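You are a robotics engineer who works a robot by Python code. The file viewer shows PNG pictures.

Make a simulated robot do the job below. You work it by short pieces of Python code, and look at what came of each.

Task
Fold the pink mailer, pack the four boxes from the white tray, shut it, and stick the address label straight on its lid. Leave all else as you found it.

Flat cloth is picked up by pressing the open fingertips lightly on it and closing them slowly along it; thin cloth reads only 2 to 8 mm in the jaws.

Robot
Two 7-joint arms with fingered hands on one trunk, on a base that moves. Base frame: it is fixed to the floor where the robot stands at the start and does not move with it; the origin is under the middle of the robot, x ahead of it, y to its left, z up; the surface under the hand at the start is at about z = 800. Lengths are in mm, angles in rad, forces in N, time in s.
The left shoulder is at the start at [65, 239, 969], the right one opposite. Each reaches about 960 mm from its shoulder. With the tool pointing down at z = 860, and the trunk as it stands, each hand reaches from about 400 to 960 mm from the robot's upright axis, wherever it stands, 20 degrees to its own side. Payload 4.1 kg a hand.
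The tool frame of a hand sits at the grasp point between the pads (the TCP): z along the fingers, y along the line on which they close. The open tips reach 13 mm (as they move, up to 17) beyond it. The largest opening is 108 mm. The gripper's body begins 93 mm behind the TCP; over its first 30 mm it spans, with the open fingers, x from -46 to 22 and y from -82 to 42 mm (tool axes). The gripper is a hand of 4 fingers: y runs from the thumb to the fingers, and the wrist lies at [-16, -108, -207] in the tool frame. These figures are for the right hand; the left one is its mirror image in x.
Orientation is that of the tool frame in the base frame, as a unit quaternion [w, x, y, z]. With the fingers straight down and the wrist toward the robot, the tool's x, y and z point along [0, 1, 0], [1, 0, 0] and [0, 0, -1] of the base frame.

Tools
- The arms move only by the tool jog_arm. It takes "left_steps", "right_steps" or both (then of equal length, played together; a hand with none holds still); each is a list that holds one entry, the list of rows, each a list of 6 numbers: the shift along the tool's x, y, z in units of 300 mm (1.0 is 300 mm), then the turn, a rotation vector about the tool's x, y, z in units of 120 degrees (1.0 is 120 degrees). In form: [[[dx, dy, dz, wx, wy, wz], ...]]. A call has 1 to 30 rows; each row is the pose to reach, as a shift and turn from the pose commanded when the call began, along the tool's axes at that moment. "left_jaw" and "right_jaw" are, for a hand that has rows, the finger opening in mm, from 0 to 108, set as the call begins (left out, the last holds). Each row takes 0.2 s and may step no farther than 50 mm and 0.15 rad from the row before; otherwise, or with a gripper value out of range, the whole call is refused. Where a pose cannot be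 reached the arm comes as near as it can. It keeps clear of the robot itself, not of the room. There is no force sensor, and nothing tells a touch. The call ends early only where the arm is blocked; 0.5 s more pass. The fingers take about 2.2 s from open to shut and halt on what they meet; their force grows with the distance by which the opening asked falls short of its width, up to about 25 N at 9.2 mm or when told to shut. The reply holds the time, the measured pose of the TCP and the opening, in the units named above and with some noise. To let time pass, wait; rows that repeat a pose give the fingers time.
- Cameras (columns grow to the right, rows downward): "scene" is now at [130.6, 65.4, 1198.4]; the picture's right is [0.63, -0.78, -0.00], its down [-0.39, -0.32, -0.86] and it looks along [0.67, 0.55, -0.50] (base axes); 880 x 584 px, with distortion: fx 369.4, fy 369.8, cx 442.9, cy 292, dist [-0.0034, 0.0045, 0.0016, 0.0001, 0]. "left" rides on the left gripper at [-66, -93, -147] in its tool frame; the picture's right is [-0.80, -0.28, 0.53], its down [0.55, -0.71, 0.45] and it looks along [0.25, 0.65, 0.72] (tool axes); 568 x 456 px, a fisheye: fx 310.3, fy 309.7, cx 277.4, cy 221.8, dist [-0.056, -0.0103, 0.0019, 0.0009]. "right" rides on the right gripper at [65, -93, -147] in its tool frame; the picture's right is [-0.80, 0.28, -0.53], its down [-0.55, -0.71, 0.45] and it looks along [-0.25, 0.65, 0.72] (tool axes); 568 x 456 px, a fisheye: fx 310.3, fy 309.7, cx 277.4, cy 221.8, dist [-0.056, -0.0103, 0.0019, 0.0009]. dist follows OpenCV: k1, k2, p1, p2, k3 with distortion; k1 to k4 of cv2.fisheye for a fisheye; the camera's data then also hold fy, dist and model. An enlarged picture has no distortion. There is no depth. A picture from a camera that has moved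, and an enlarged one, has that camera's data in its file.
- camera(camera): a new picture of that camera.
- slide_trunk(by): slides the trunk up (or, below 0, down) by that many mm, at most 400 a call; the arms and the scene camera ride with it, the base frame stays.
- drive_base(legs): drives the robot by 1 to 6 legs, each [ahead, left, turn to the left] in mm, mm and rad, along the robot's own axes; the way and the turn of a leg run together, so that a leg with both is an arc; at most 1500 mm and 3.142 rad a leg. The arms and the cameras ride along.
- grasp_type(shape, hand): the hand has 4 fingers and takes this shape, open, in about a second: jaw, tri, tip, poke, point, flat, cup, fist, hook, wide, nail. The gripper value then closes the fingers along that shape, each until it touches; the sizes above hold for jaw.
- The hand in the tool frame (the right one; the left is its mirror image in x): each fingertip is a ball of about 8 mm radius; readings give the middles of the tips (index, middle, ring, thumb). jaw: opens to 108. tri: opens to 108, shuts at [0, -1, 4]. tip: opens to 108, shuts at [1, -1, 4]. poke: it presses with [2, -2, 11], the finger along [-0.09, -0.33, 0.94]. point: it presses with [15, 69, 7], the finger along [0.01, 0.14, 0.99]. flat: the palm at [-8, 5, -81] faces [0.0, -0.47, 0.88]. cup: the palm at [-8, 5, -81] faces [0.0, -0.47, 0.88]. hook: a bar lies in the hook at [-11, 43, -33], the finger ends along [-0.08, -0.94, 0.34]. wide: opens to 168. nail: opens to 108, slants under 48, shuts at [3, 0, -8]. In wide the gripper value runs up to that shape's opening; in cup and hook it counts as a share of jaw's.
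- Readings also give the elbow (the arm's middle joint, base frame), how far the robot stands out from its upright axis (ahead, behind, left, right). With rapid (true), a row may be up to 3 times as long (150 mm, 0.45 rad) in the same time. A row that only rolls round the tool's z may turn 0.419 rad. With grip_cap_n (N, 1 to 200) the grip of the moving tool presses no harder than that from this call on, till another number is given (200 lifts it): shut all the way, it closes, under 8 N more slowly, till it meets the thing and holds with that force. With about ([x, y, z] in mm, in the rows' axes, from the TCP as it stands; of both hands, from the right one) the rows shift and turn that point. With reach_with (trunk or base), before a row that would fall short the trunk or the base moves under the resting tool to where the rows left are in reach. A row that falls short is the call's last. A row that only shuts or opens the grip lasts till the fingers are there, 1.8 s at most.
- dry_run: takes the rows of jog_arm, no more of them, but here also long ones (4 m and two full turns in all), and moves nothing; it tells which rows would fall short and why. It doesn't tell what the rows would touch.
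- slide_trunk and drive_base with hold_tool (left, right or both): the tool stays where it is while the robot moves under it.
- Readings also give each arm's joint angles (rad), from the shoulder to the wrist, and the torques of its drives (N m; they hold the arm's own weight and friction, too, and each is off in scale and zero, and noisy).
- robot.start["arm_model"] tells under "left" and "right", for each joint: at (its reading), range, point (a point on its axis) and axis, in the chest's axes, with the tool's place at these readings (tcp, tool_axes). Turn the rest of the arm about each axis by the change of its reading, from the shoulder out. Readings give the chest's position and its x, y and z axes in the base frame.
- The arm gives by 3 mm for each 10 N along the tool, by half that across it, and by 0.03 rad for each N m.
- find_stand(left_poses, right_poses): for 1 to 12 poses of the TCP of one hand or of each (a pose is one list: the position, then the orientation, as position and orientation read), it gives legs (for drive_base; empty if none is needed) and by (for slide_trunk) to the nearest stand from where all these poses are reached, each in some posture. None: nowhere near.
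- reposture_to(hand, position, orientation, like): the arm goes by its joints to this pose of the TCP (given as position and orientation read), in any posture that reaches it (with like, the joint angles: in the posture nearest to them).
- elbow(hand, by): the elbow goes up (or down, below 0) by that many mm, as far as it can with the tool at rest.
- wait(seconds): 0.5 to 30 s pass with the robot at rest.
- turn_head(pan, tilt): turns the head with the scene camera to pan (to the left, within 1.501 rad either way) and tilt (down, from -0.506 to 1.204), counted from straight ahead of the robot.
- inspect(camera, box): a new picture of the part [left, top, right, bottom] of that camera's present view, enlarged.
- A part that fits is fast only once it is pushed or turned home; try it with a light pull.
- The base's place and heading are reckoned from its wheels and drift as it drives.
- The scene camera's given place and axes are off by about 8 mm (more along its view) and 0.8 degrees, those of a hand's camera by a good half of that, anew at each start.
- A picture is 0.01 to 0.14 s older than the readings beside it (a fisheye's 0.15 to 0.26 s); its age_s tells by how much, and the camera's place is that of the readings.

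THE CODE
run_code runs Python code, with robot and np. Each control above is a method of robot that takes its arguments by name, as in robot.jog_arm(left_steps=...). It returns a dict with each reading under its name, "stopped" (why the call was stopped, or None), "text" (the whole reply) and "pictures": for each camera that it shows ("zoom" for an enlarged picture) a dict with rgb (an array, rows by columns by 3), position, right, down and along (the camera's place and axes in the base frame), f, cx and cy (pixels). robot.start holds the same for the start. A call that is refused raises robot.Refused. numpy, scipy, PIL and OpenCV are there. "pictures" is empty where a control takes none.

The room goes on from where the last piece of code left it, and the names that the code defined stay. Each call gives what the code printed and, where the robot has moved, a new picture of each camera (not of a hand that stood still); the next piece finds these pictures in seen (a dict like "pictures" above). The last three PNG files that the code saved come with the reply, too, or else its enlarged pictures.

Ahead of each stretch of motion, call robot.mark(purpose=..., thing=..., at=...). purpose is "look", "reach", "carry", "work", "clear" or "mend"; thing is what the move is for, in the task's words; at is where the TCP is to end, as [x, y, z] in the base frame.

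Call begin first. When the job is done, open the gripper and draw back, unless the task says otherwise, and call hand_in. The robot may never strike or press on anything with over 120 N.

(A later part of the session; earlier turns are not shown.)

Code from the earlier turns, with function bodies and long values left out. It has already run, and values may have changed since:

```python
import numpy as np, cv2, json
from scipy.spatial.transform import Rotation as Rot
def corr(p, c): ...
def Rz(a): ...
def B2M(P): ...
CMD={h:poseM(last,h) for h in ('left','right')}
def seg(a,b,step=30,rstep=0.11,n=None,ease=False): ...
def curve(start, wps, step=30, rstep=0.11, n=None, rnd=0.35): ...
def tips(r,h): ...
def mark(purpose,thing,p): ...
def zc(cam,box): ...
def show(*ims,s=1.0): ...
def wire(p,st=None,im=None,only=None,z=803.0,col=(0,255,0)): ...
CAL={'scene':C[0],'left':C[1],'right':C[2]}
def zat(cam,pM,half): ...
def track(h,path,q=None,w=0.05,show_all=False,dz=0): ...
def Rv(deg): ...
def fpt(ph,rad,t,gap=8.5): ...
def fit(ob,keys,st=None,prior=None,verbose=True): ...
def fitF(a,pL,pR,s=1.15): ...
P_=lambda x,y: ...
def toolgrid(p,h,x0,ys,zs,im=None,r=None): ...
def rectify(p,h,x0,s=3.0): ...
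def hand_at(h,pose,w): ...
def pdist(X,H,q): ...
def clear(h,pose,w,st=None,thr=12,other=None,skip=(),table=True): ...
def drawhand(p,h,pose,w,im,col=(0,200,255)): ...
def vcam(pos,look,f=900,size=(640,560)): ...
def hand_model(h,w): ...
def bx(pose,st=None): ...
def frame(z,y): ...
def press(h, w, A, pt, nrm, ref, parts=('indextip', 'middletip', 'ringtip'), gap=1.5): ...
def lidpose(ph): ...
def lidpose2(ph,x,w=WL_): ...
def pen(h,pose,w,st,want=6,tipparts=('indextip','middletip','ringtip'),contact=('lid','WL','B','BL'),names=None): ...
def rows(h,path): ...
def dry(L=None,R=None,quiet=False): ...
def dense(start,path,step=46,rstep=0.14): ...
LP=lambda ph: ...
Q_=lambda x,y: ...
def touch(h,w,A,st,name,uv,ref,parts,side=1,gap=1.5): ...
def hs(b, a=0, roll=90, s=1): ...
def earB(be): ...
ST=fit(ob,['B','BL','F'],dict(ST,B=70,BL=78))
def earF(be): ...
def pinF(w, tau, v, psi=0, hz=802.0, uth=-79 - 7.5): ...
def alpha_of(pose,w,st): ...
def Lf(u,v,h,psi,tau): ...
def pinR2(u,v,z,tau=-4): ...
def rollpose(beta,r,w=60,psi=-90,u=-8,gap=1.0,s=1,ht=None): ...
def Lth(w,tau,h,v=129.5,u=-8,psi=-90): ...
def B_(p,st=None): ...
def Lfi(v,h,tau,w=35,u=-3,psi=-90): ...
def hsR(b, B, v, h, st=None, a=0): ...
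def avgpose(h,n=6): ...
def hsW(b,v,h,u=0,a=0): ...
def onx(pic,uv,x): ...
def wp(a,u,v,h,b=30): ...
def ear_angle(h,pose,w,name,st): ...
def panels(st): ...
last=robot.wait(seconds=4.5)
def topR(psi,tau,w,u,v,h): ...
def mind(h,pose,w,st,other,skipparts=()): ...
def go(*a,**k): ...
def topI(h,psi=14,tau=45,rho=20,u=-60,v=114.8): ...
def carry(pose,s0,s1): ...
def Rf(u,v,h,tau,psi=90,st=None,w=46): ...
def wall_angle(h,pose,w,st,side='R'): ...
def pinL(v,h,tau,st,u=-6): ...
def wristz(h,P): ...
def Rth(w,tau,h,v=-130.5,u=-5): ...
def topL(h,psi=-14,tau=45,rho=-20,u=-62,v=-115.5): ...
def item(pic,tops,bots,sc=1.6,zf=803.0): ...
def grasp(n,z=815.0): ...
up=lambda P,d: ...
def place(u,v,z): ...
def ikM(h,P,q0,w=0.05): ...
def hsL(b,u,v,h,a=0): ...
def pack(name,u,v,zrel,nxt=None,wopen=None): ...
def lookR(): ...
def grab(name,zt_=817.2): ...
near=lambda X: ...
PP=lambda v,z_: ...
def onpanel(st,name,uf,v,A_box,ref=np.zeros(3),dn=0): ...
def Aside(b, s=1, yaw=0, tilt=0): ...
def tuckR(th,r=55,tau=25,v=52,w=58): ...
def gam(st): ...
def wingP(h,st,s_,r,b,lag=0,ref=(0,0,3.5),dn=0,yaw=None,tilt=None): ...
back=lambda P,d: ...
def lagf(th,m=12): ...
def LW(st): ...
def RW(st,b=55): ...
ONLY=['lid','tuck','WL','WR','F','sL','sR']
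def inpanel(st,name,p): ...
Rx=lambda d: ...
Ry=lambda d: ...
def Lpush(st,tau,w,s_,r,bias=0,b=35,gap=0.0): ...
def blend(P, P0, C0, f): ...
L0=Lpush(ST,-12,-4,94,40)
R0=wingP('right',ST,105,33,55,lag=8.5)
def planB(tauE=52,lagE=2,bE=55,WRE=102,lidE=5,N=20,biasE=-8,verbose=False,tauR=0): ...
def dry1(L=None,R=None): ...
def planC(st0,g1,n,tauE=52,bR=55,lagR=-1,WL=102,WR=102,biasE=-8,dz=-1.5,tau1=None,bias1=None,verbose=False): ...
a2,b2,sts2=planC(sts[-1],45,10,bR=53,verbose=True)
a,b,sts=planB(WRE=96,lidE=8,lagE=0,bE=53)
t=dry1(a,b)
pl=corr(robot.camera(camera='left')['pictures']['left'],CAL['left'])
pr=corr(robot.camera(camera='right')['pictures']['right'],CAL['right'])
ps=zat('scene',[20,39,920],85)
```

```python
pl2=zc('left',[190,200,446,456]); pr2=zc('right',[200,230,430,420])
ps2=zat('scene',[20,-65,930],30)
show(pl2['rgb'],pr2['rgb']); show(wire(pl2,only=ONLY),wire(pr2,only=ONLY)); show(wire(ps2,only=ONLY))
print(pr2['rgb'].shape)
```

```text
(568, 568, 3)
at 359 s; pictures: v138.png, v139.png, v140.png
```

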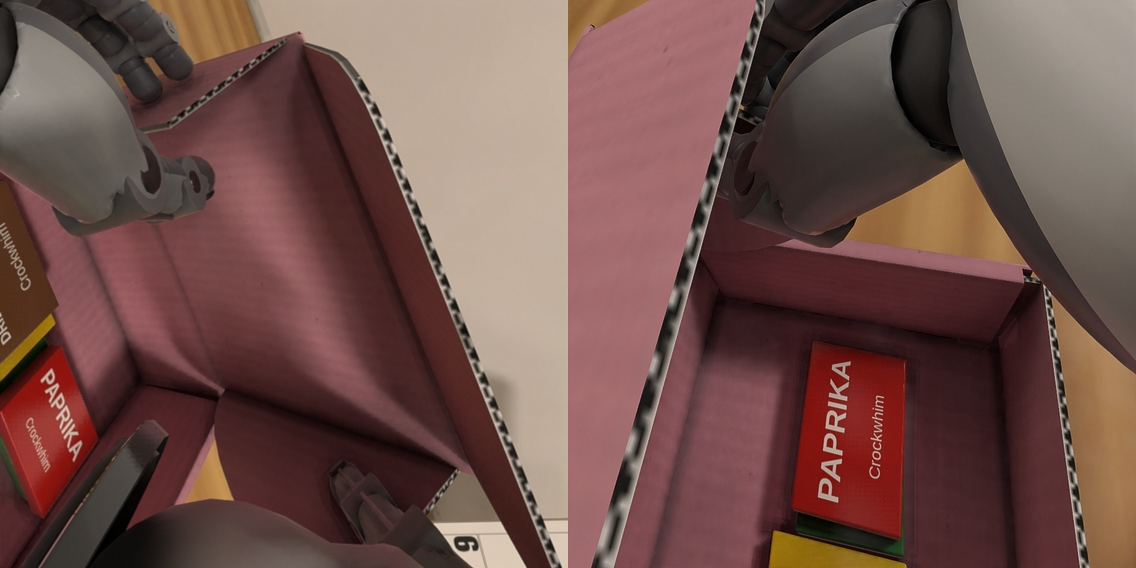

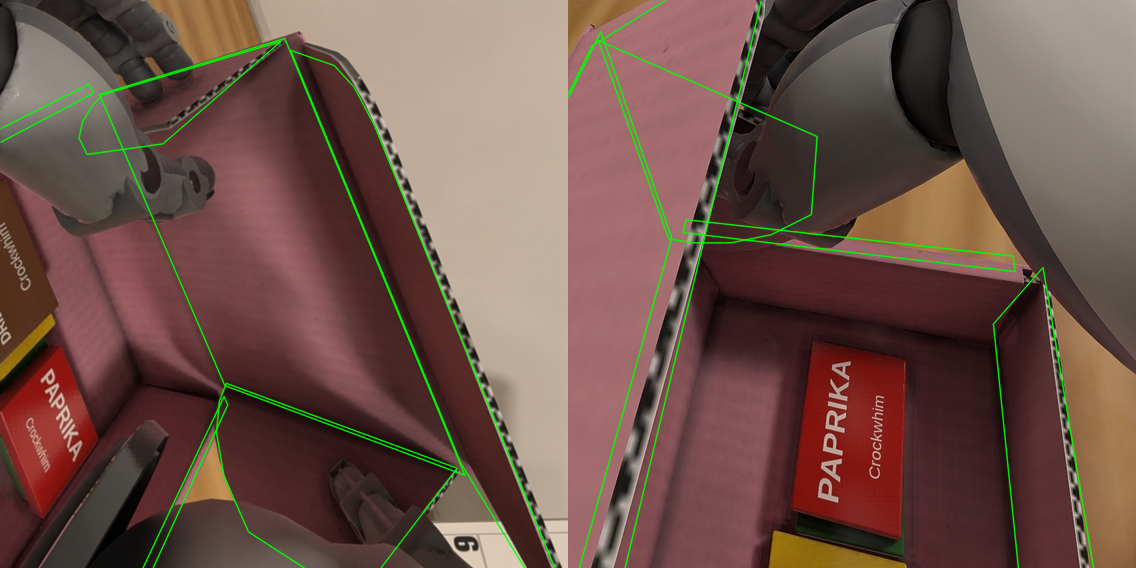

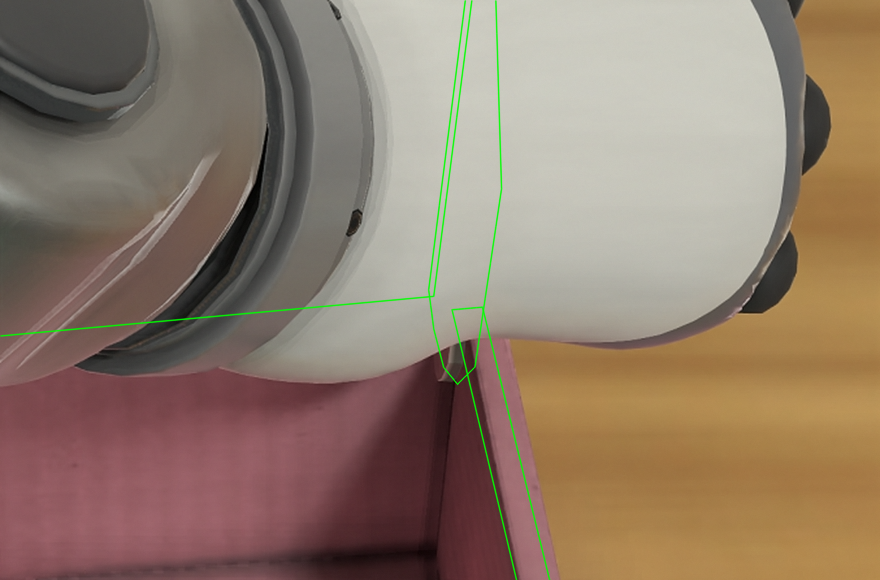

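```python
ob=[(ps,'F',(-154.3,117.8,801.5),(238,541)),(ps,'F',(-154.3,-117.8,801.5),(691,504)),(ps,'lid',(302,110.5,800),(215,124)),(ps,'lid',(302,-110.5,800),(649,94)),(ps,'F',(-77.5,-117.8,800),(680,568)),
(pl2,'WL',(299,110.5,801.5),(290,40)),(pl2,'WL',(273.3,178.2,801.5),(170,126)),(pl2,'lid',(156,-110.5),(223,390)),(pl2,'WR',(299,-110.5,801.5),(458,470)),
(pr2,'F',(-154.3,-117.8,801.5),(1046-568,288)),(pr2,'lid',(302,-110.5,800),(590-568,26)),(ps2,'WR',(193,-162,801.5),(446,378))]
ob=[o for o in ob if o[3]!=(680,568)]
s=fit(ob,['du','dv','yaw','F','lid','WL','WR','pitch','roll'])
s=fit(ob,['du','dv','yaw','F','lid','WL','WR'])
s=fit(ob,['du','dv','yaw','lid','WL','WR'],dict(ST,F=84))
show(wire(pl2,s,only=ONLY),wire(pr2,s,only=ONLY)); show(wire(ps,s,only=ONLY),wire(ps2,s,only=ONLY))
for h,n in (('left','WL'),('right','WR')): print(h,[inpanel(s,n,t) for t in tips(last,h)],inpanel(s,n,CMD[h][0]+CMD[h][1]@[0,0,3.5]))
```

```text
{'du': -21.9, 'dv': 33.6, 'yaw': 4.5, 'F': 84.6, 'lid': 6.6, 'WL': 99.5, 'WR': 100.6, 'pitch': 0.0, 'roll': -0.3} rms mm 1.54
{'du': -21.1, 'dv': 33.0, 'yaw': 4.2, 'F': 84.3, 'lid': 6.7, 'WL': 100.0, 'WR': 100.8} rms mm 1.55
{'du': -20.8, 'dv': 33.0, 'yaw': 4.2, 'lid': 6.9, 'WL': 100.0, 'WR': 100.7} rms mm 1.55
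left [array([104.1,  34.2, -11.4]), array([ 86.6,  43.5, -10.4]), array([ 71.9,  53.4, -11.4]), array([117.8,  72.3,  21.9])] [108.1  52.3   6.1]
right [array([107.9,  28.5,  -5. ]), array([97.9, 42.6, -5.5]), array([89.1, 59.5, -6.6]), array([104.4,  37. ,   7.3])] [102.7  34.   -2.2]
at 359 s; pictures: v141.png, v142.png
```

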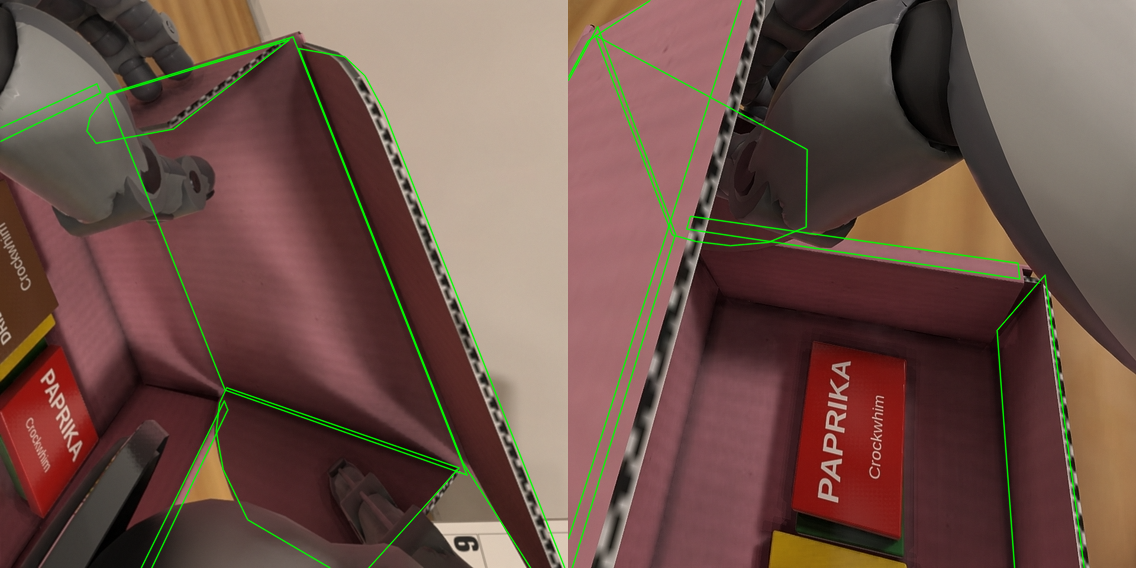

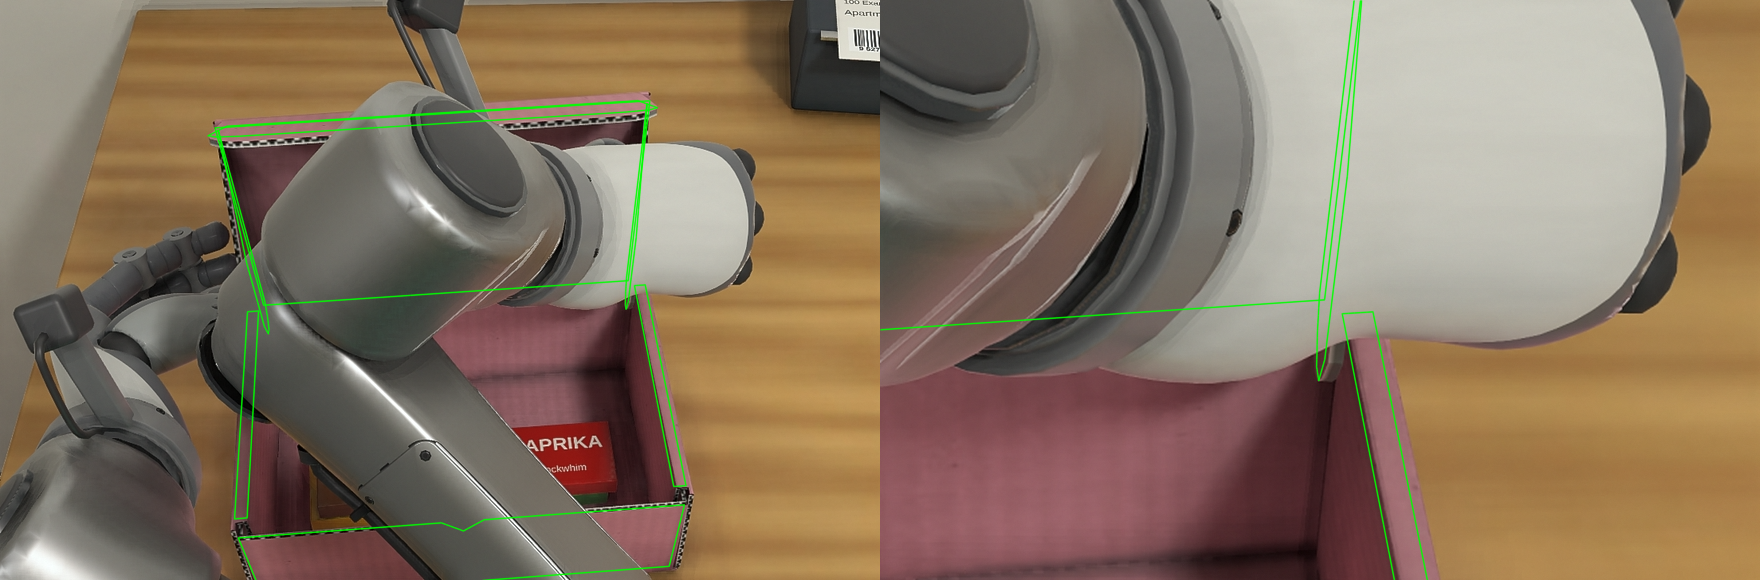

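```python
ST.update(s); ST['tuck']=53
def lidK(st0,st1): return panels(st1)['lid'][0]@np.linalg.inv(panels(st0)['lid'][0])
def ride(P,st0,st1): K=lidK(st0,st1); return (K[:3,:3]@P[0]+K[:3,3],K[:3,:3]@P[1])
def withg(st,g,**k): return dict(st,lid=90+g-st['B'],**k)
MID=np.array([10.4,25.6,4.0])
g0=gam(ST); g1=46; n=14
ts=np.arange(1,n+1)/n; ts=0.5*ts+0.5*(3*ts**2-2*ts**3)
pL=[];pR=[];sts=[]
m0=CMD['left'][0]+CMD['left'][1]@MID
for t in ts:
    g=g0+(g1-g0)*t; st=withg(ST,g); K=lidK(ST,st)
    sdir=panels(st)['lid'][0][:3,0]; vdir=panels(st)['lid'][0][:3,1]
    m=K[:3,:3]@m0+K[:3,3]+sdir*6*t-vdir*np.interp(g,[g0,15,36,46],[0,1.5,1.5,0])
    A=Rot.from_rotvec(Rot.from_matrix(K[:3,:3]).as_rotvec()*0.15).as_matrix()@CMD['left'][1]@Rx(14*t)
    a=(m-A@MID,A); b=up(ride(CMD['right'],ST,st),-1.0*t)
    pL.append(a);pR.append(b);sts.append(st)
    print(round(g),a[0].round(0),wristz('left',a).round(0),clear('left',a,36,st,other=(b,3)),'|',b[0].round(0),wristz('right',b).round(0),clear('right',b,3,st,skip=['WR']))
print([inpanel(st,'WL',a[0]+a[1]@np.array(t)) for t in last['left_fingertips']])
print(dry1(pL,pR))
```

```text
7 [-13. 132. 982.] [-238.  160. 1041.] {'WL': 'middletip 0'} | [ 18. -71. 980.] [-139.   35. 1117.] {}
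9 [-17. 131. 981.] [-242.  163. 1037.] {'WL': 'middletip -0'} | [ 14. -71. 978.] [-149.   34. 1109.] {}
12 [-21. 131. 978.] [-246.  166. 1032.] {'WL': 'middletip -1'} | [ 10. -71. 976.] [-159.   34. 1099.] {}
15 [-26. 130. 975.] [-251.  170. 1026.] {'WL': 'middletip -1'} | [  5. -72. 972.] [-171.   33. 1087.] {}
18 [-31. 130. 972.] [-256.  174. 1019.] {'WL': 'middletip -1'} | [ -1. -72. 969.] [-183.   32. 1073.] {}
22 [-36. 130. 968.] [-261.  179. 1011.] {'WL': 'middletip -1'} | [ -6. -73. 964.] [-194.   31. 1057.] {}
26 [-41. 130. 963.] [-265.  184. 1003.] {'WL': 'middletip -1'} | [-11. -73. 959.] [-205.   30. 1041.] {}
29 [-46. 131. 959.] [-269.  189.  995.] {'WL': 'middletip -1'} | [-16. -73. 954.] [-214.   29. 1024.] {}
33 [-50. 131. 954.] [-273.  193.  987.] {'WL': 'middletip -1'} | [-20. -74. 949.] [-223.   29. 1006.] {}
36 [-54. 131. 949.] [-276.  198.  978.] {'WL': 'middletip -1'} | [-24. -74. 943.] [-230.   28.  989.] {}
39 [-57. 132. 944.] [-279.  203.  971.] {'WL': 'middletip -1'} | [-28. -74. 938.] [-235.   28.  974.] {}
42 [-60. 132. 940.] [-280.  207.  964.] {'WL': 'middletip -0', 'oL': 'ringtip 11', 'sL': 'ringtip 10'} | [-30. -74. 934.] [-239.   28.  959.] {}
44 [-62. 133. 936.] [-282.  210.  958.] {'WL': 'middletip 0', 'oL': 'ringtip 7', 'sL': 'ringtip 7', 'iL': 'ringtip 10'} | [-32. -75. 930.] [-242.   27.  947.] {'oR': 'ringtip 11', 'sR': 'ringtip 10', 'iR': 'ringtip 11'}
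46 [-64. 133. 933.] [-283.  213.  953.] {'WL': 'middletip 0', 'oL': 'ringtip 4', 'sL': 'ringtip 4', 'iL': 'ringtip 8'} | [-34. -75. 926.] [-244.   27.  938.] {'oR': 'ringtip 7', 'sR': 'ringtip 7', 'iR': 'ringtip 8'}
[array([103.4,  23.8,  -8.5]), array([93.7, 41.2, -8.8]), array([ 86.5,  57.1, -11.3]), array([139. ,  52.7,  16.9])]
every row is in reach
at 359 s; pictures: scene
```

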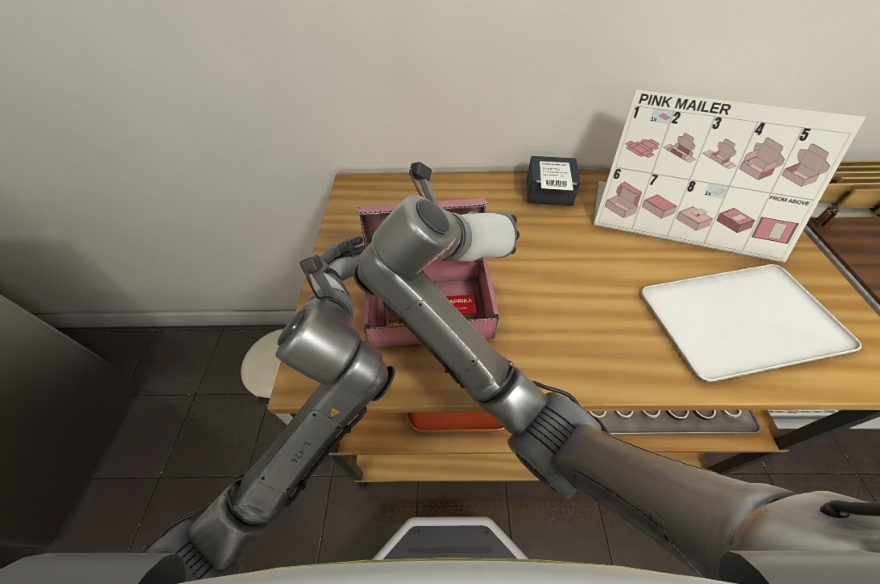

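```python
mark('work','lower the lid with its wings inside the walls',pR[-1][0])
r=go(pL[:7],pR[:7]); ST0=dict(ST); ST.update(sts[6])
pl=corr(robot.camera(camera='left')['pictures']['left'],CAL['left']); pr=corr(robot.camera(camera='right')['pictures']['right'],CAL['right']); ps=zat('scene',[0,39,900],80)
show(ps['rgb'],wire(ps,only=ONLY)); show(wire(pl,only=ONLY),wire(pr,only=ONLY),s=1.5)
print(B2M(np.array(r['left_elbow'])),B2M(np.array(r['right_elbow'])))
```

```text
time: 361.4 | left joints allow a turn about the tool's z of: [0.524, -1.571] | right joints allow a turn about the tool's z of: [0.175, -5.236] | stopped: None
  left pos [-42.6 131.6 961.3] err [-1.5  1.1 -2. ] [0.2 0.1 0.1] w 35.3 q [-0.09  0.3  -0.6   2.21 -0.55 -0.9   2.57] tq [8.22, 0.7, 2.13, 8.54, -1.14, 1.24, 0.21]
     tips tool [[-9.4, 24.2, 5.2], [9.5, 25.2, 4.3], [27.6, 26.7, 0.3], [1.4, -26.9, 2.4]] idx [-21.8 147.9 960.5] thumb [-56.9 110.3 969.9]
  right pos [-13.6 -73.6 961.1] err [-2.5 -0.7  1.9] [-0.6 -0.4 -0.2] w 0.0 q [ 0.35  0.   -0.87  1.78 -0.99 -1.86  2.56] tq [9.49, -7.84, 3.05, 7.02, -0.27, 0.45, -0.07]
     tips tool [[8.7, 3.7, 4.1], [-8.5, 2.6, 3.3], [-27.2, 1.8, -0.3], [1.0, -9.5, 2.5]] idx [ -6.  -77.4 967. ] thumb [-10.9 -64.1 961.1]
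[-534.73090461  335.49660752  864.5       ] [-378.43865844 -208.66188391  882.4       ]
at 361 s; pictures: scene, right, left, v143.png, v144.png
```

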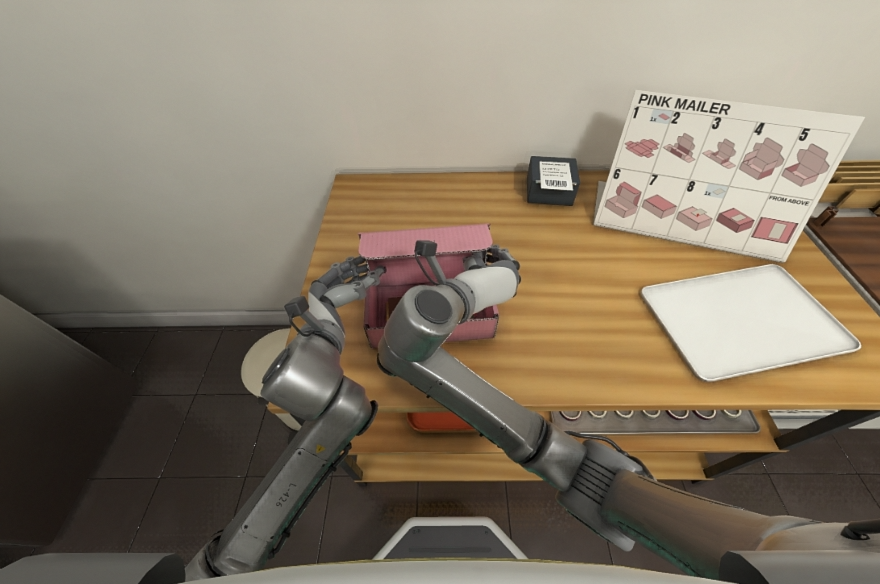

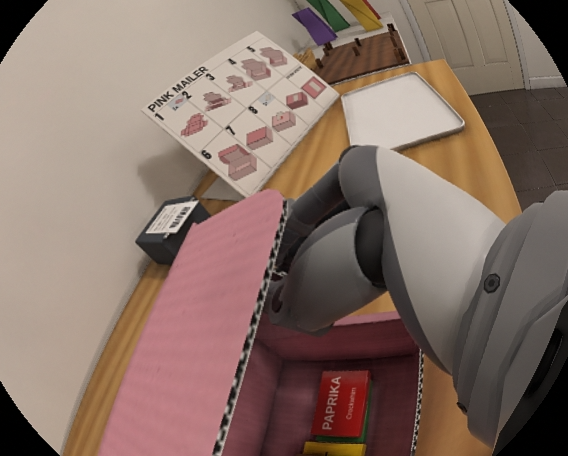

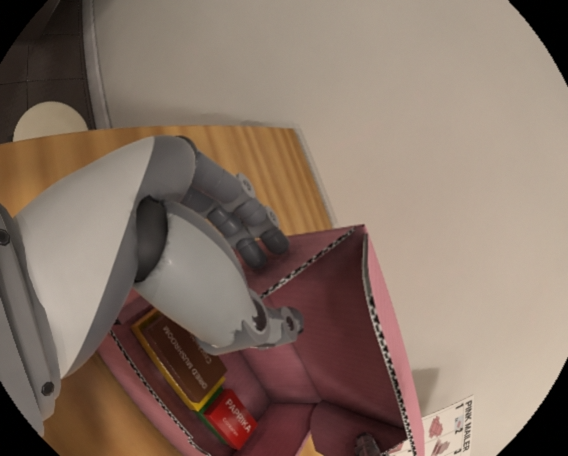

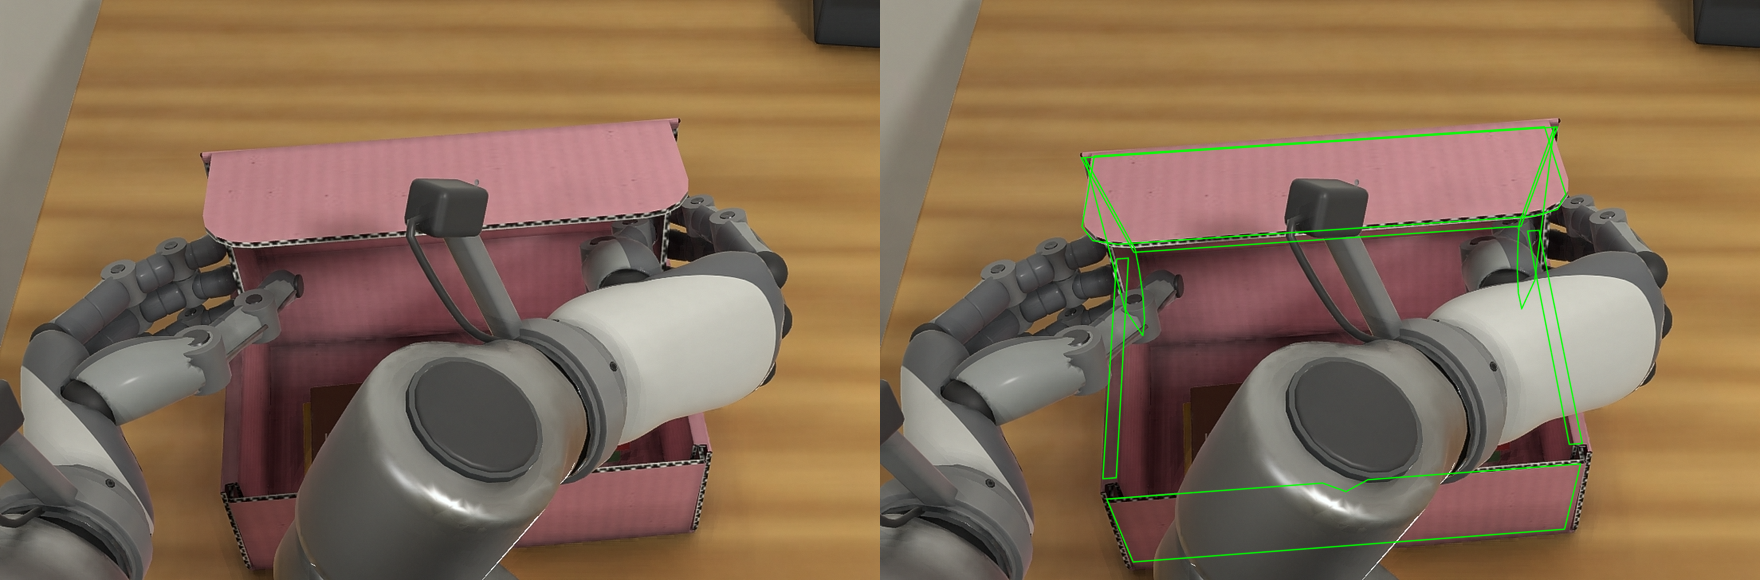

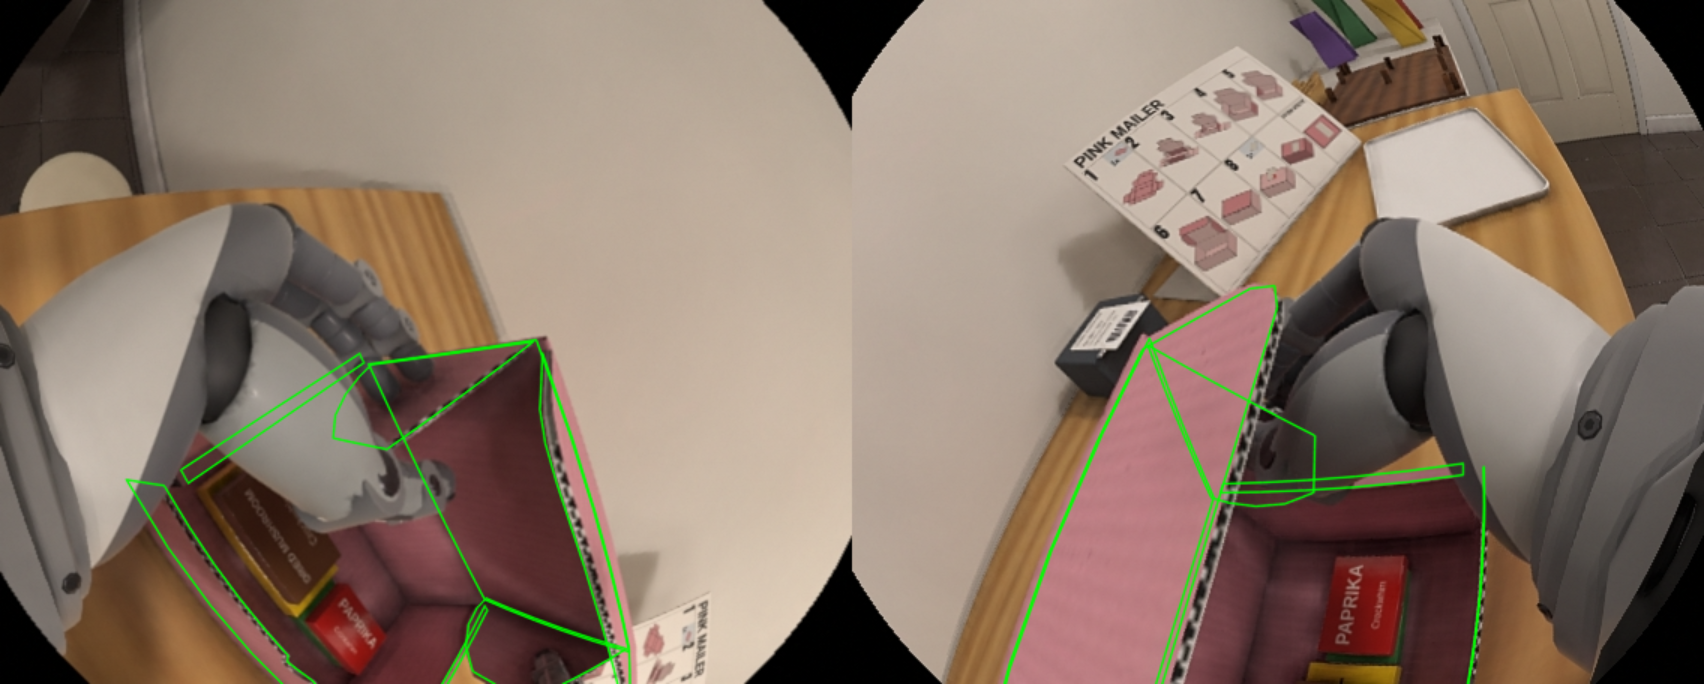

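```python
t=dry1(pL[7:],pR[7:]); print(t)
if 'every row' in t:
    r=go(pL[7:],pR[7:]); ST.update(sts[-1])
pl=corr(robot.camera(camera='left')['pictures']['left'],CAL['left']); pr=corr(robot.camera(camera='right')['pictures']['right'],CAL['right']); ps=zat('scene',[-20,39,890],80)
show(ps['rgb'],wire(ps,only=ONLY)); show(wire(pl,only=ONLY),wire(pr,only=ONLY),s=1.5)
print(B2M(np.array(r['left_elbow'])),B2M(np.array(r['right_elbow'])))
```

```text
every row is in reach
time: 363.2 | left joints allow a turn about the tool's z of: [0.524, -1.745] | right joints allow a turn about the tool's z of: [0.0, -6.283] | stopped: None
  left pos [-67.1 134.6 932.1] err [-3.5  1.6 -1.4] [0.5 0.2 0.2] w 35.0 q [-0.22  0.3  -0.53  2.14 -0.55 -0.55  2.55] tq [7.08, 2.25, 3.08, 10.18, -0.98, 1.32, 0.23]
     tips tool [[-9.4, 24.2, 5.2], [9.8, 26.1, 3.6], [27.6, 26.7, 0.3], [1.4, -26.9, 2.4]] idx [-44.5 148.5 932.7] thumb [-84.3 115.3 939.9]
  right pos [-33.9 -73.1 927.8] err [-0.   1.6  1.3] [-0.3 -0.2 -0.1] w 0.0 q [ 0.19  0.06 -0.92  1.64 -1.28 -1.62  3.  ] tq [7.6, -8.45, 1.39, 9.56, -0.47, 0.98, -0.08]
     tips tool [[8.9, 5.8, 4.0], [-8.5, 2.6, 3.3], [-27.2, 1.8, -0.3], [1.0, -9.5, 2.5]] idx [-28.9 -79.2 936. ] thumb [-31.6 -63.6 929. ]
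[-589.59172785  332.824516    869.2       ] [-435.37962306 -236.14290551  860.8       ]
at 363 s; pictures: scene, right, left, v145.png, v146.png
```

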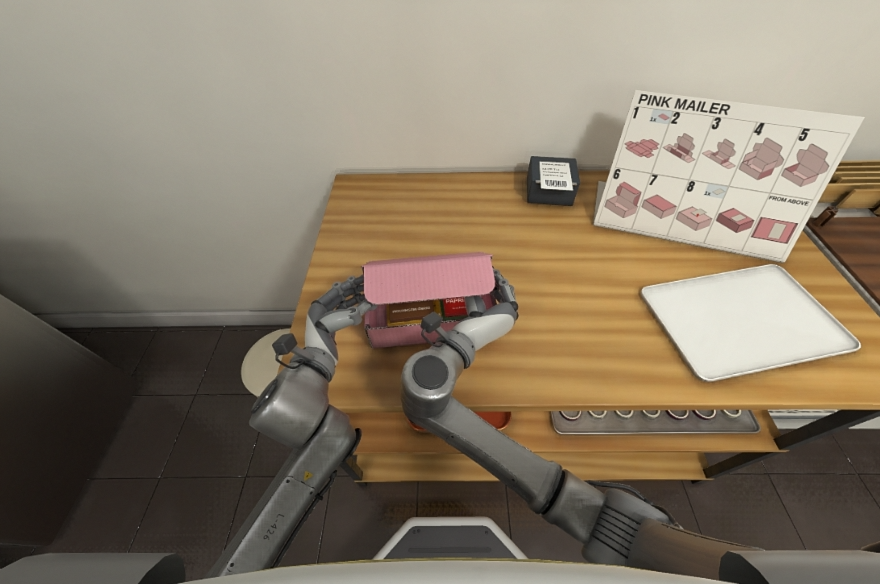

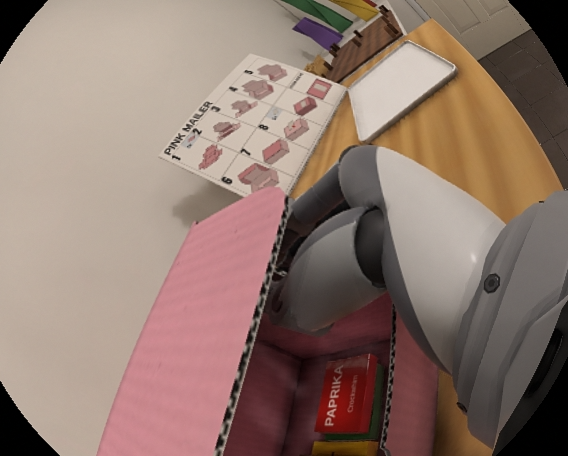

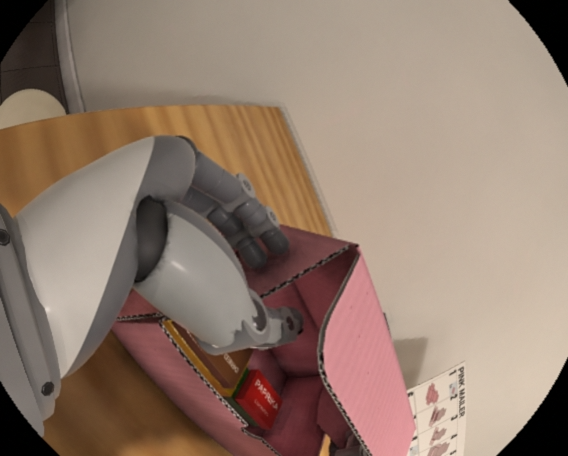

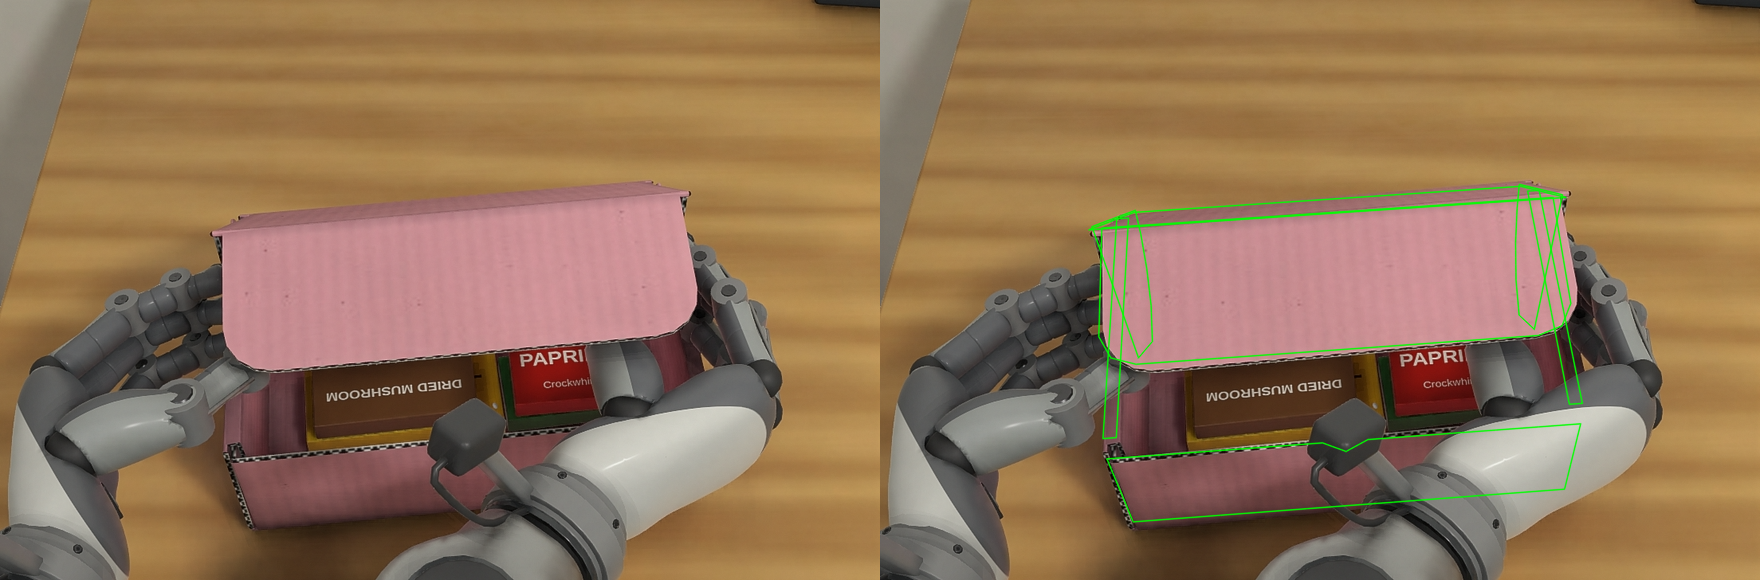

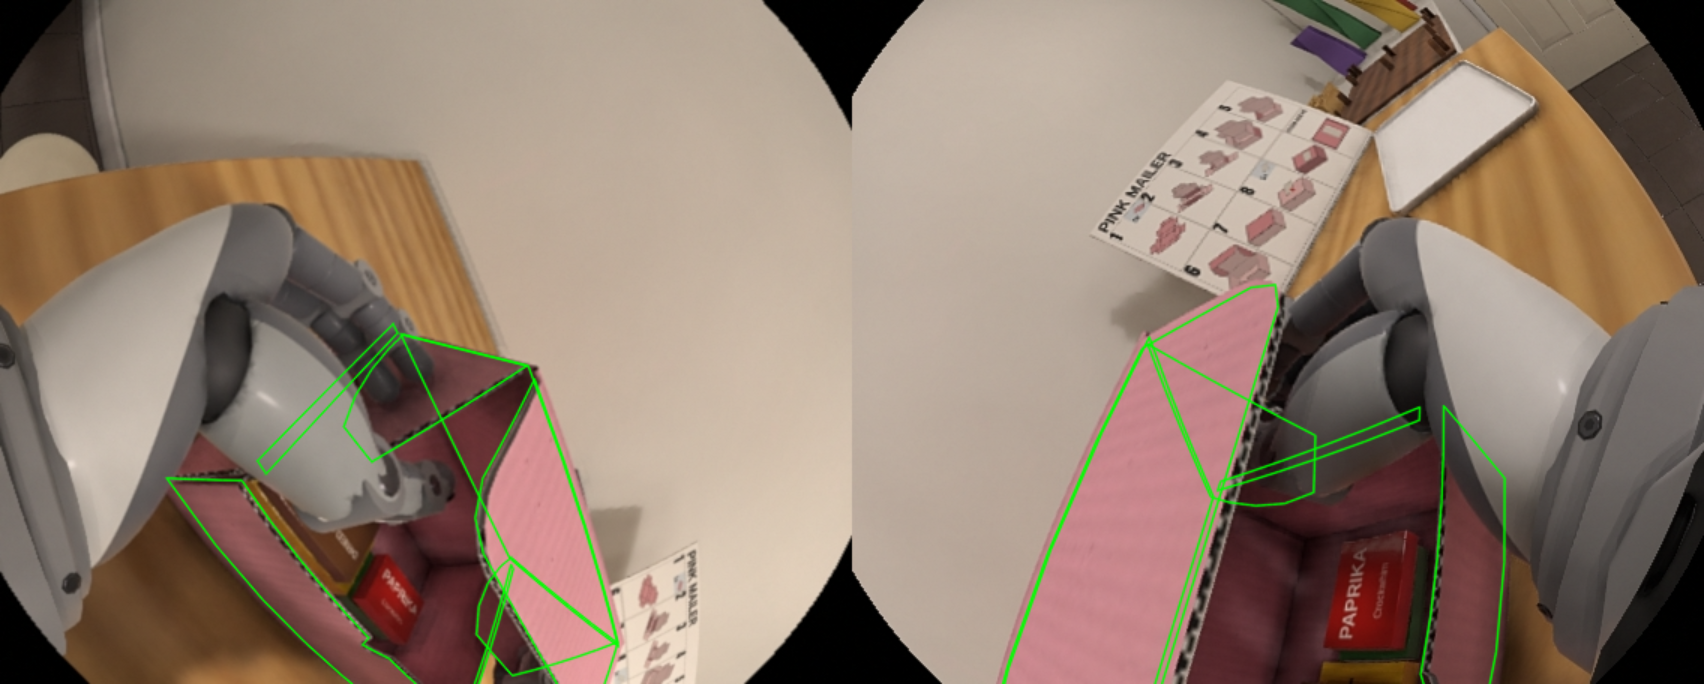

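```python
ob=[(ps,'F',(-154.3,117.8,801.5),(227,460)),(ps,'F',(-77.5,117.8,800),(254,528)),(ps,'lid',(302,110.5,800),(212,233)),(ps,'lid',(302,-110.5,800),(689,192)),(ps,'B',(154,-117.8,800),(653,181)),(ps,'B',(154,117.8,800),(238,215)),
(pl,'WL',(299,110.5,801.5),(353,248)),(pl,'F',(-154.3,117.8,801.5),(162,317)),(pl,'F',(-77.5,117.8,800),(110,322)),(pr,'lid',(302,-110.5,800),(194,224)),(ps,'tuck',(375,88,800),(260,369)),(ps,'tuck',(375,-88,800),(668,336))]
s=fit(ob,['du','dv','yaw','F','B','lid','tuck']); s=fit(ob,['du','dv','yaw','F','lid','tuck'])
from scipy.optimize import brentq
def AL(rho,beta):
    r_,b_=np.radians([rho,beta]); return frame(np.array([0,-1,0])*np.cos(b_)+np.array([-np.sin(r_),0,-np.cos(r_)])*np.sin(b_),[np.cos(r_),0,-np.sin(r_)])
def Lhold(st,w=80,s_=75,v=60,beta=45,gapB=1.0,gapL=0.5):
    def P(rho): return touch('left',w,Rz(np.radians(st['yaw']))@AL(rho,beta),st,'lid',(156+s_,v),[5,-w/2-8,3],('thumbtip',),side=1,gap=1.5+gapL)
    def f(rho):
        n,X,R=hand_at('left',P(rho),w); k=[i for i,x in enumerate(n) if x.endswith('tip') and not x.startswith('thumb')]
        H=panels(st)['B'][0]; return np.min(-(X[k]-(H@[120,0,801.5,1])[:3])@H[:3,2]-R[k])-1.5-gapB
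    rs=np.arange(70,-20,-2.); fs=[f(x) for x in rs]
    for i in range(len(rs)-1):
        if fs[i]<0<=fs[i+1]: rho=brentq(f,rs[i+1],rs[i]); return P(rho),rho
    return None,max(fs)
s['WL']=91
for w,s_ in ((80,75),(90,75),(90,65)):
  for g in (46,55,64,70,80,90):
    st=withg(s,g); P,rho=Lhold(st,w,s_)
    if P is None: print(w,s_,g,'none',rho); continue
    n,X,R=hand_at('left',P,w); ring=X[[i for i,x in enumerate(n) if x=='ringtip'][-1]]; idx=X[[i for i,x in enumerate(n) if x=='indextip'][-1]]
    print(w,s_,g,round(rho),B_(P[0],st).round(0),'ring',B_(ring,st).round(0),'idx',B_(idx,st).round(0),wristz('left',P).round(0),clear('left',P,w,st,thr=6))
```

```text
{'du': -19.3, 'dv': 32.6, 'yaw': 5.1, 'F': 85.7, 'B': 90.7, 'lid': 45.6, 'tuck': 53.4} rms mm 1.16
{'du': -21.3, 'dv': 32.2, 'yaw': 5.0, 'F': 86.9, 'lid': 48.4, 'tuck': 53.4} rms mm 1.28
80 75 46 46 [ 70.  58. 909.] ring [ 89.  78. 861.] idx [106.  49. 877.] [  52.  256. 1080.] {'B': 'ringtip 1', 'lid': 'thumbtip 1'}
80 75 55 39 [ 65.  58. 905.] ring [ 89.  78. 860.] idx [104.  49. 878.] [  27.  253. 1078.] {'B': 'ringtip 1', 'lid': 'thumbtip 1'}
80 75 64 33 [ 60.  58. 900.] ring [ 89.  78. 858.] idx [102.  49. 877.] [   4.  251. 1073.] {'B': 'ringtip 1', 'lid': 'thumbtip 1'}
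80 75 70 30 [ 57.  58. 896.] ring [ 89.  78. 856.] idx [101.  49. 876.] [ -10.  250. 1067.] {'B': 'ringtip 1', 'lid': 'thumbtip 0'}
80 75 80 25 [ 54.  58. 888.] ring [ 89.  78. 850.] idx [ 99.  49. 871.] [ -28.  249. 1056.] {'B': 'ringtip 1', 'lid': 'thumbtip 1'}
80 75 90 22 [ 52.  58. 878.] ring [ 89.  78. 842.] idx [ 98.  49. 863.] [ -39.  248. 1043.] {'B': 'ringtip 1', 'lid': 'thumbtip 0'}
90 75 46 51 [ 71.  58. 902.] ring [ 89.  78. 849.] idx [107.  49. 863.] [  67.  257. 1071.] {'B': 'ringtip 1', 'lid': 'thumbtip 1'}
90 75 55 45 [ 66.  58. 898.] ring [ 89.  78. 847.] idx [106.  49. 863.] [  45.  255. 1070.] {'B': 'ringtip 1', 'lid': 'thumbtip 1'}
90 75 64 40 [ 61.  58. 893.] ring [ 89.  78. 843.] idx [104.  49. 861.] [  26.  253. 1065.] {'B': 'ringtip 1', 'lid': 'thumbtip 1'}
90 75 70 37 [ 59.  58. 888.] ring [ 89.  78. 840.] idx [103.  49. 859.] [  14.  252. 1061.] {'B': 'ringtip 1', 'lid': 'thumbtip 0'}
90 75 80 33 [ 55.  58. 879.] ring [ 89.  78. 833.] idx [101.  49. 853.] [  -1.  251. 1051.] {'B': 'ringtip 1', 'lid': 'thumbtip 1'}
90 75 90 31 [ 53.  58. 868.] ring [ 88.  78. 824.] idx [100.  49. 844.] [  -9.  250. 1040.] {'B': 'ringtip 1', 'lid': 'thumbtip 0'}
90 65 46 56 [ 75.  58. 892.] ring [ 89.  78. 837.] idx [108.  49. 851.] [  85.  258. 1058.] {'B': 'ringtip 1', 'lid': 'thumbtip 1'}
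90 65 55 51 [ 71.  58. 889.] ring [ 89.  78. 835.] idx [107.  49. 850.] [  67.  257. 1058.] {'B': 'ringtip 1', 'lid': 'thumbtip 1'}
90 65 64 47 [ 67.  58. 883.] ring [ 89.  78. 831.] idx [106.  49. 847.] [  50.  255. 1055.] {'B': 'ringtip 1', 'lid': 'thumbtip 1'}
90 65 70 44 [ 64.  58. 879.] ring [ 88.  78. 828.] idx [105.  49. 845.] [  41.  255. 1051.] {'B': 'ringtip 1', 'lid': 'thumbtip 0'}
90 65 80 41 [ 61.  58. 871.] ring [ 88.  78. 821.] idx [104.  49. 839.] [  29.  254. 1044.] {'B': 'ringtip 1', 'lid': 'thumbtip 1'}
90 65 90 39 [ 59.  58. 861.] ring [ 88.  78. 813.] idx [103.  49. 831.] [  21.  253. 1034.] {'B': 'ringtip 1', 'lid': 'thumbtip 0', 'table': 'ringtip 5'}
at 363 s; pictures: none, as the robot has not moved
```

```python
ST.update(s); ST['F']=85.5; ST['WL']=100
stL=dict(ST,WL=91)
Lh,_=Lhold(stL,80,75,gapB=2.0,gapL=1.5)
C=CMD['left']; mid=seg(C,Lh,n=10)
w1=(C[0]+[-14,58,6],C[1]); w2=(np.array([-25,235,990.]),mid[4][1]); w3=back(Lh,75)
pL=curve(C,[w1,w2,w3,Lh],step=30)
for k,P in enumerate(pL):
    w=min(80,36+10*(k+1)); print(P[0].round(0),wristz('left',P).round(0),clear('left',P,w,stL if k else ST,other=(CMD['right'],3)))
print(dry1(L=pL)); q=track('left',pL)
```

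```text
[-67. 148. 935.] [-286.  228.  955.] {'WL': 'thumbtip 10', 'oL': 'ringtip 11', 'sL': 'ringtip 11'}
[-71. 166. 937.] [-291.  245.  957.] {}
[-74. 185. 941.] [-291.  270.  964.] {}
[-69. 197. 948.] [-279.  294.  983.] {}
[-62. 204. 954.] [-263.  314. 1002.] {}
[-55. 210. 962.] [-244.  333. 1022.] {}
[-47. 217. 969.] [-223.  351. 1043.] {}
[-39. 223. 976.] [-200.  368. 1064.] {}
[-29. 226. 982.] [-173.  380. 1083.] {}
[-18. 226. 984.] [-144.  387. 1098.] {}
[ -4. 218. 981.] [-110.  385. 1108.] {}
[ 11. 206. 975.] [ -74.  375. 1112.] {}
[ 27. 193. 968.] [ -37.  363. 1116.] {}
[ 42. 181. 962.] [  -2.  350. 1118.] {}
[ 56. 170. 956.] [  33.  336. 1119.] {}
[ 68. 156. 948.] [  63.  318. 1117.] {}
[ 68. 137. 937.] [  74.  296. 1108.] {}
[ 59. 122. 926.] [  65.  281. 1098.] {}
[ 51. 108. 917.] [  57.  267. 1089.] {'B': 'ringtip 10'}
[ 44.  97. 910.] [  50.  255. 1081.] {'B': 'ringtip 2', 'lid': 'thumbtip 1'}
every row is in reach
max err 0.0 min margin 0.17 end q [ 0.86  0.8  -0.87  1.65  1.5  -1.14  1.43] elbow [-232.  452. 1092.]
at 363 s; pictures: scene
```

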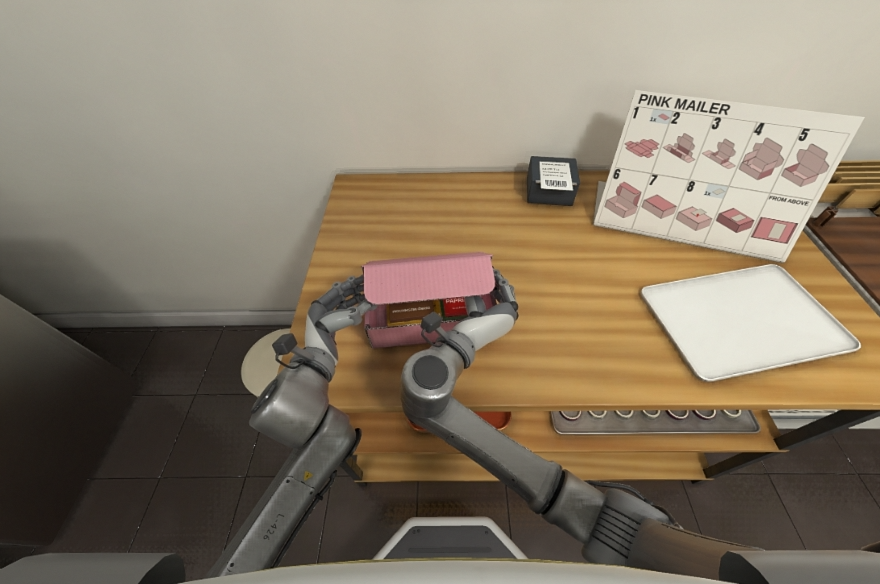

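```python
mark('reach','back of the pink mailer and its lid',Lh[0])
r=go(L=pL[:16],lj=80); ST['WL']=91
pl=corr(robot.camera(camera='left')['pictures']['left'],CAL['left']); pr=corr(robot.camera(camera='right')['pictures']['right'],CAL['right']); ps=zat('scene',[-20,39,890],80)
ON2=ONLY+['B','oL']
show(ps['rgb'],wire(ps,only=ONLY)); show(pl['rgb'],wire(pl,only=ON2),s=1.5)
```

```text
time: 366.9 | left joints allow a turn about the tool's z of: [2.094, -1.571] | stopped: None
  left pos [ 66.2 158.4 947.5] err [-1.6  2.4 -0.8] [ 0.1  0.3 -0.1] w 84.3 q [ 1.16  1.04 -1.27  1.64  1.88 -0.87  1.3 ] tq [30.0, 12.5, 15.45, 0.59, -0.6, 0.77, 0.18]
     tips tool [[-8.7, 47.8, 4.5], [10.1, 48.7, 3.5], [27.9, 47.3, 1.3], [5.7, -47.3, 3.0]] idx [103.5 153.1 916.5] thumb [ 28. 156. 976.]
at 367 s; pictures: scene, left, v147.png, v148.png
```

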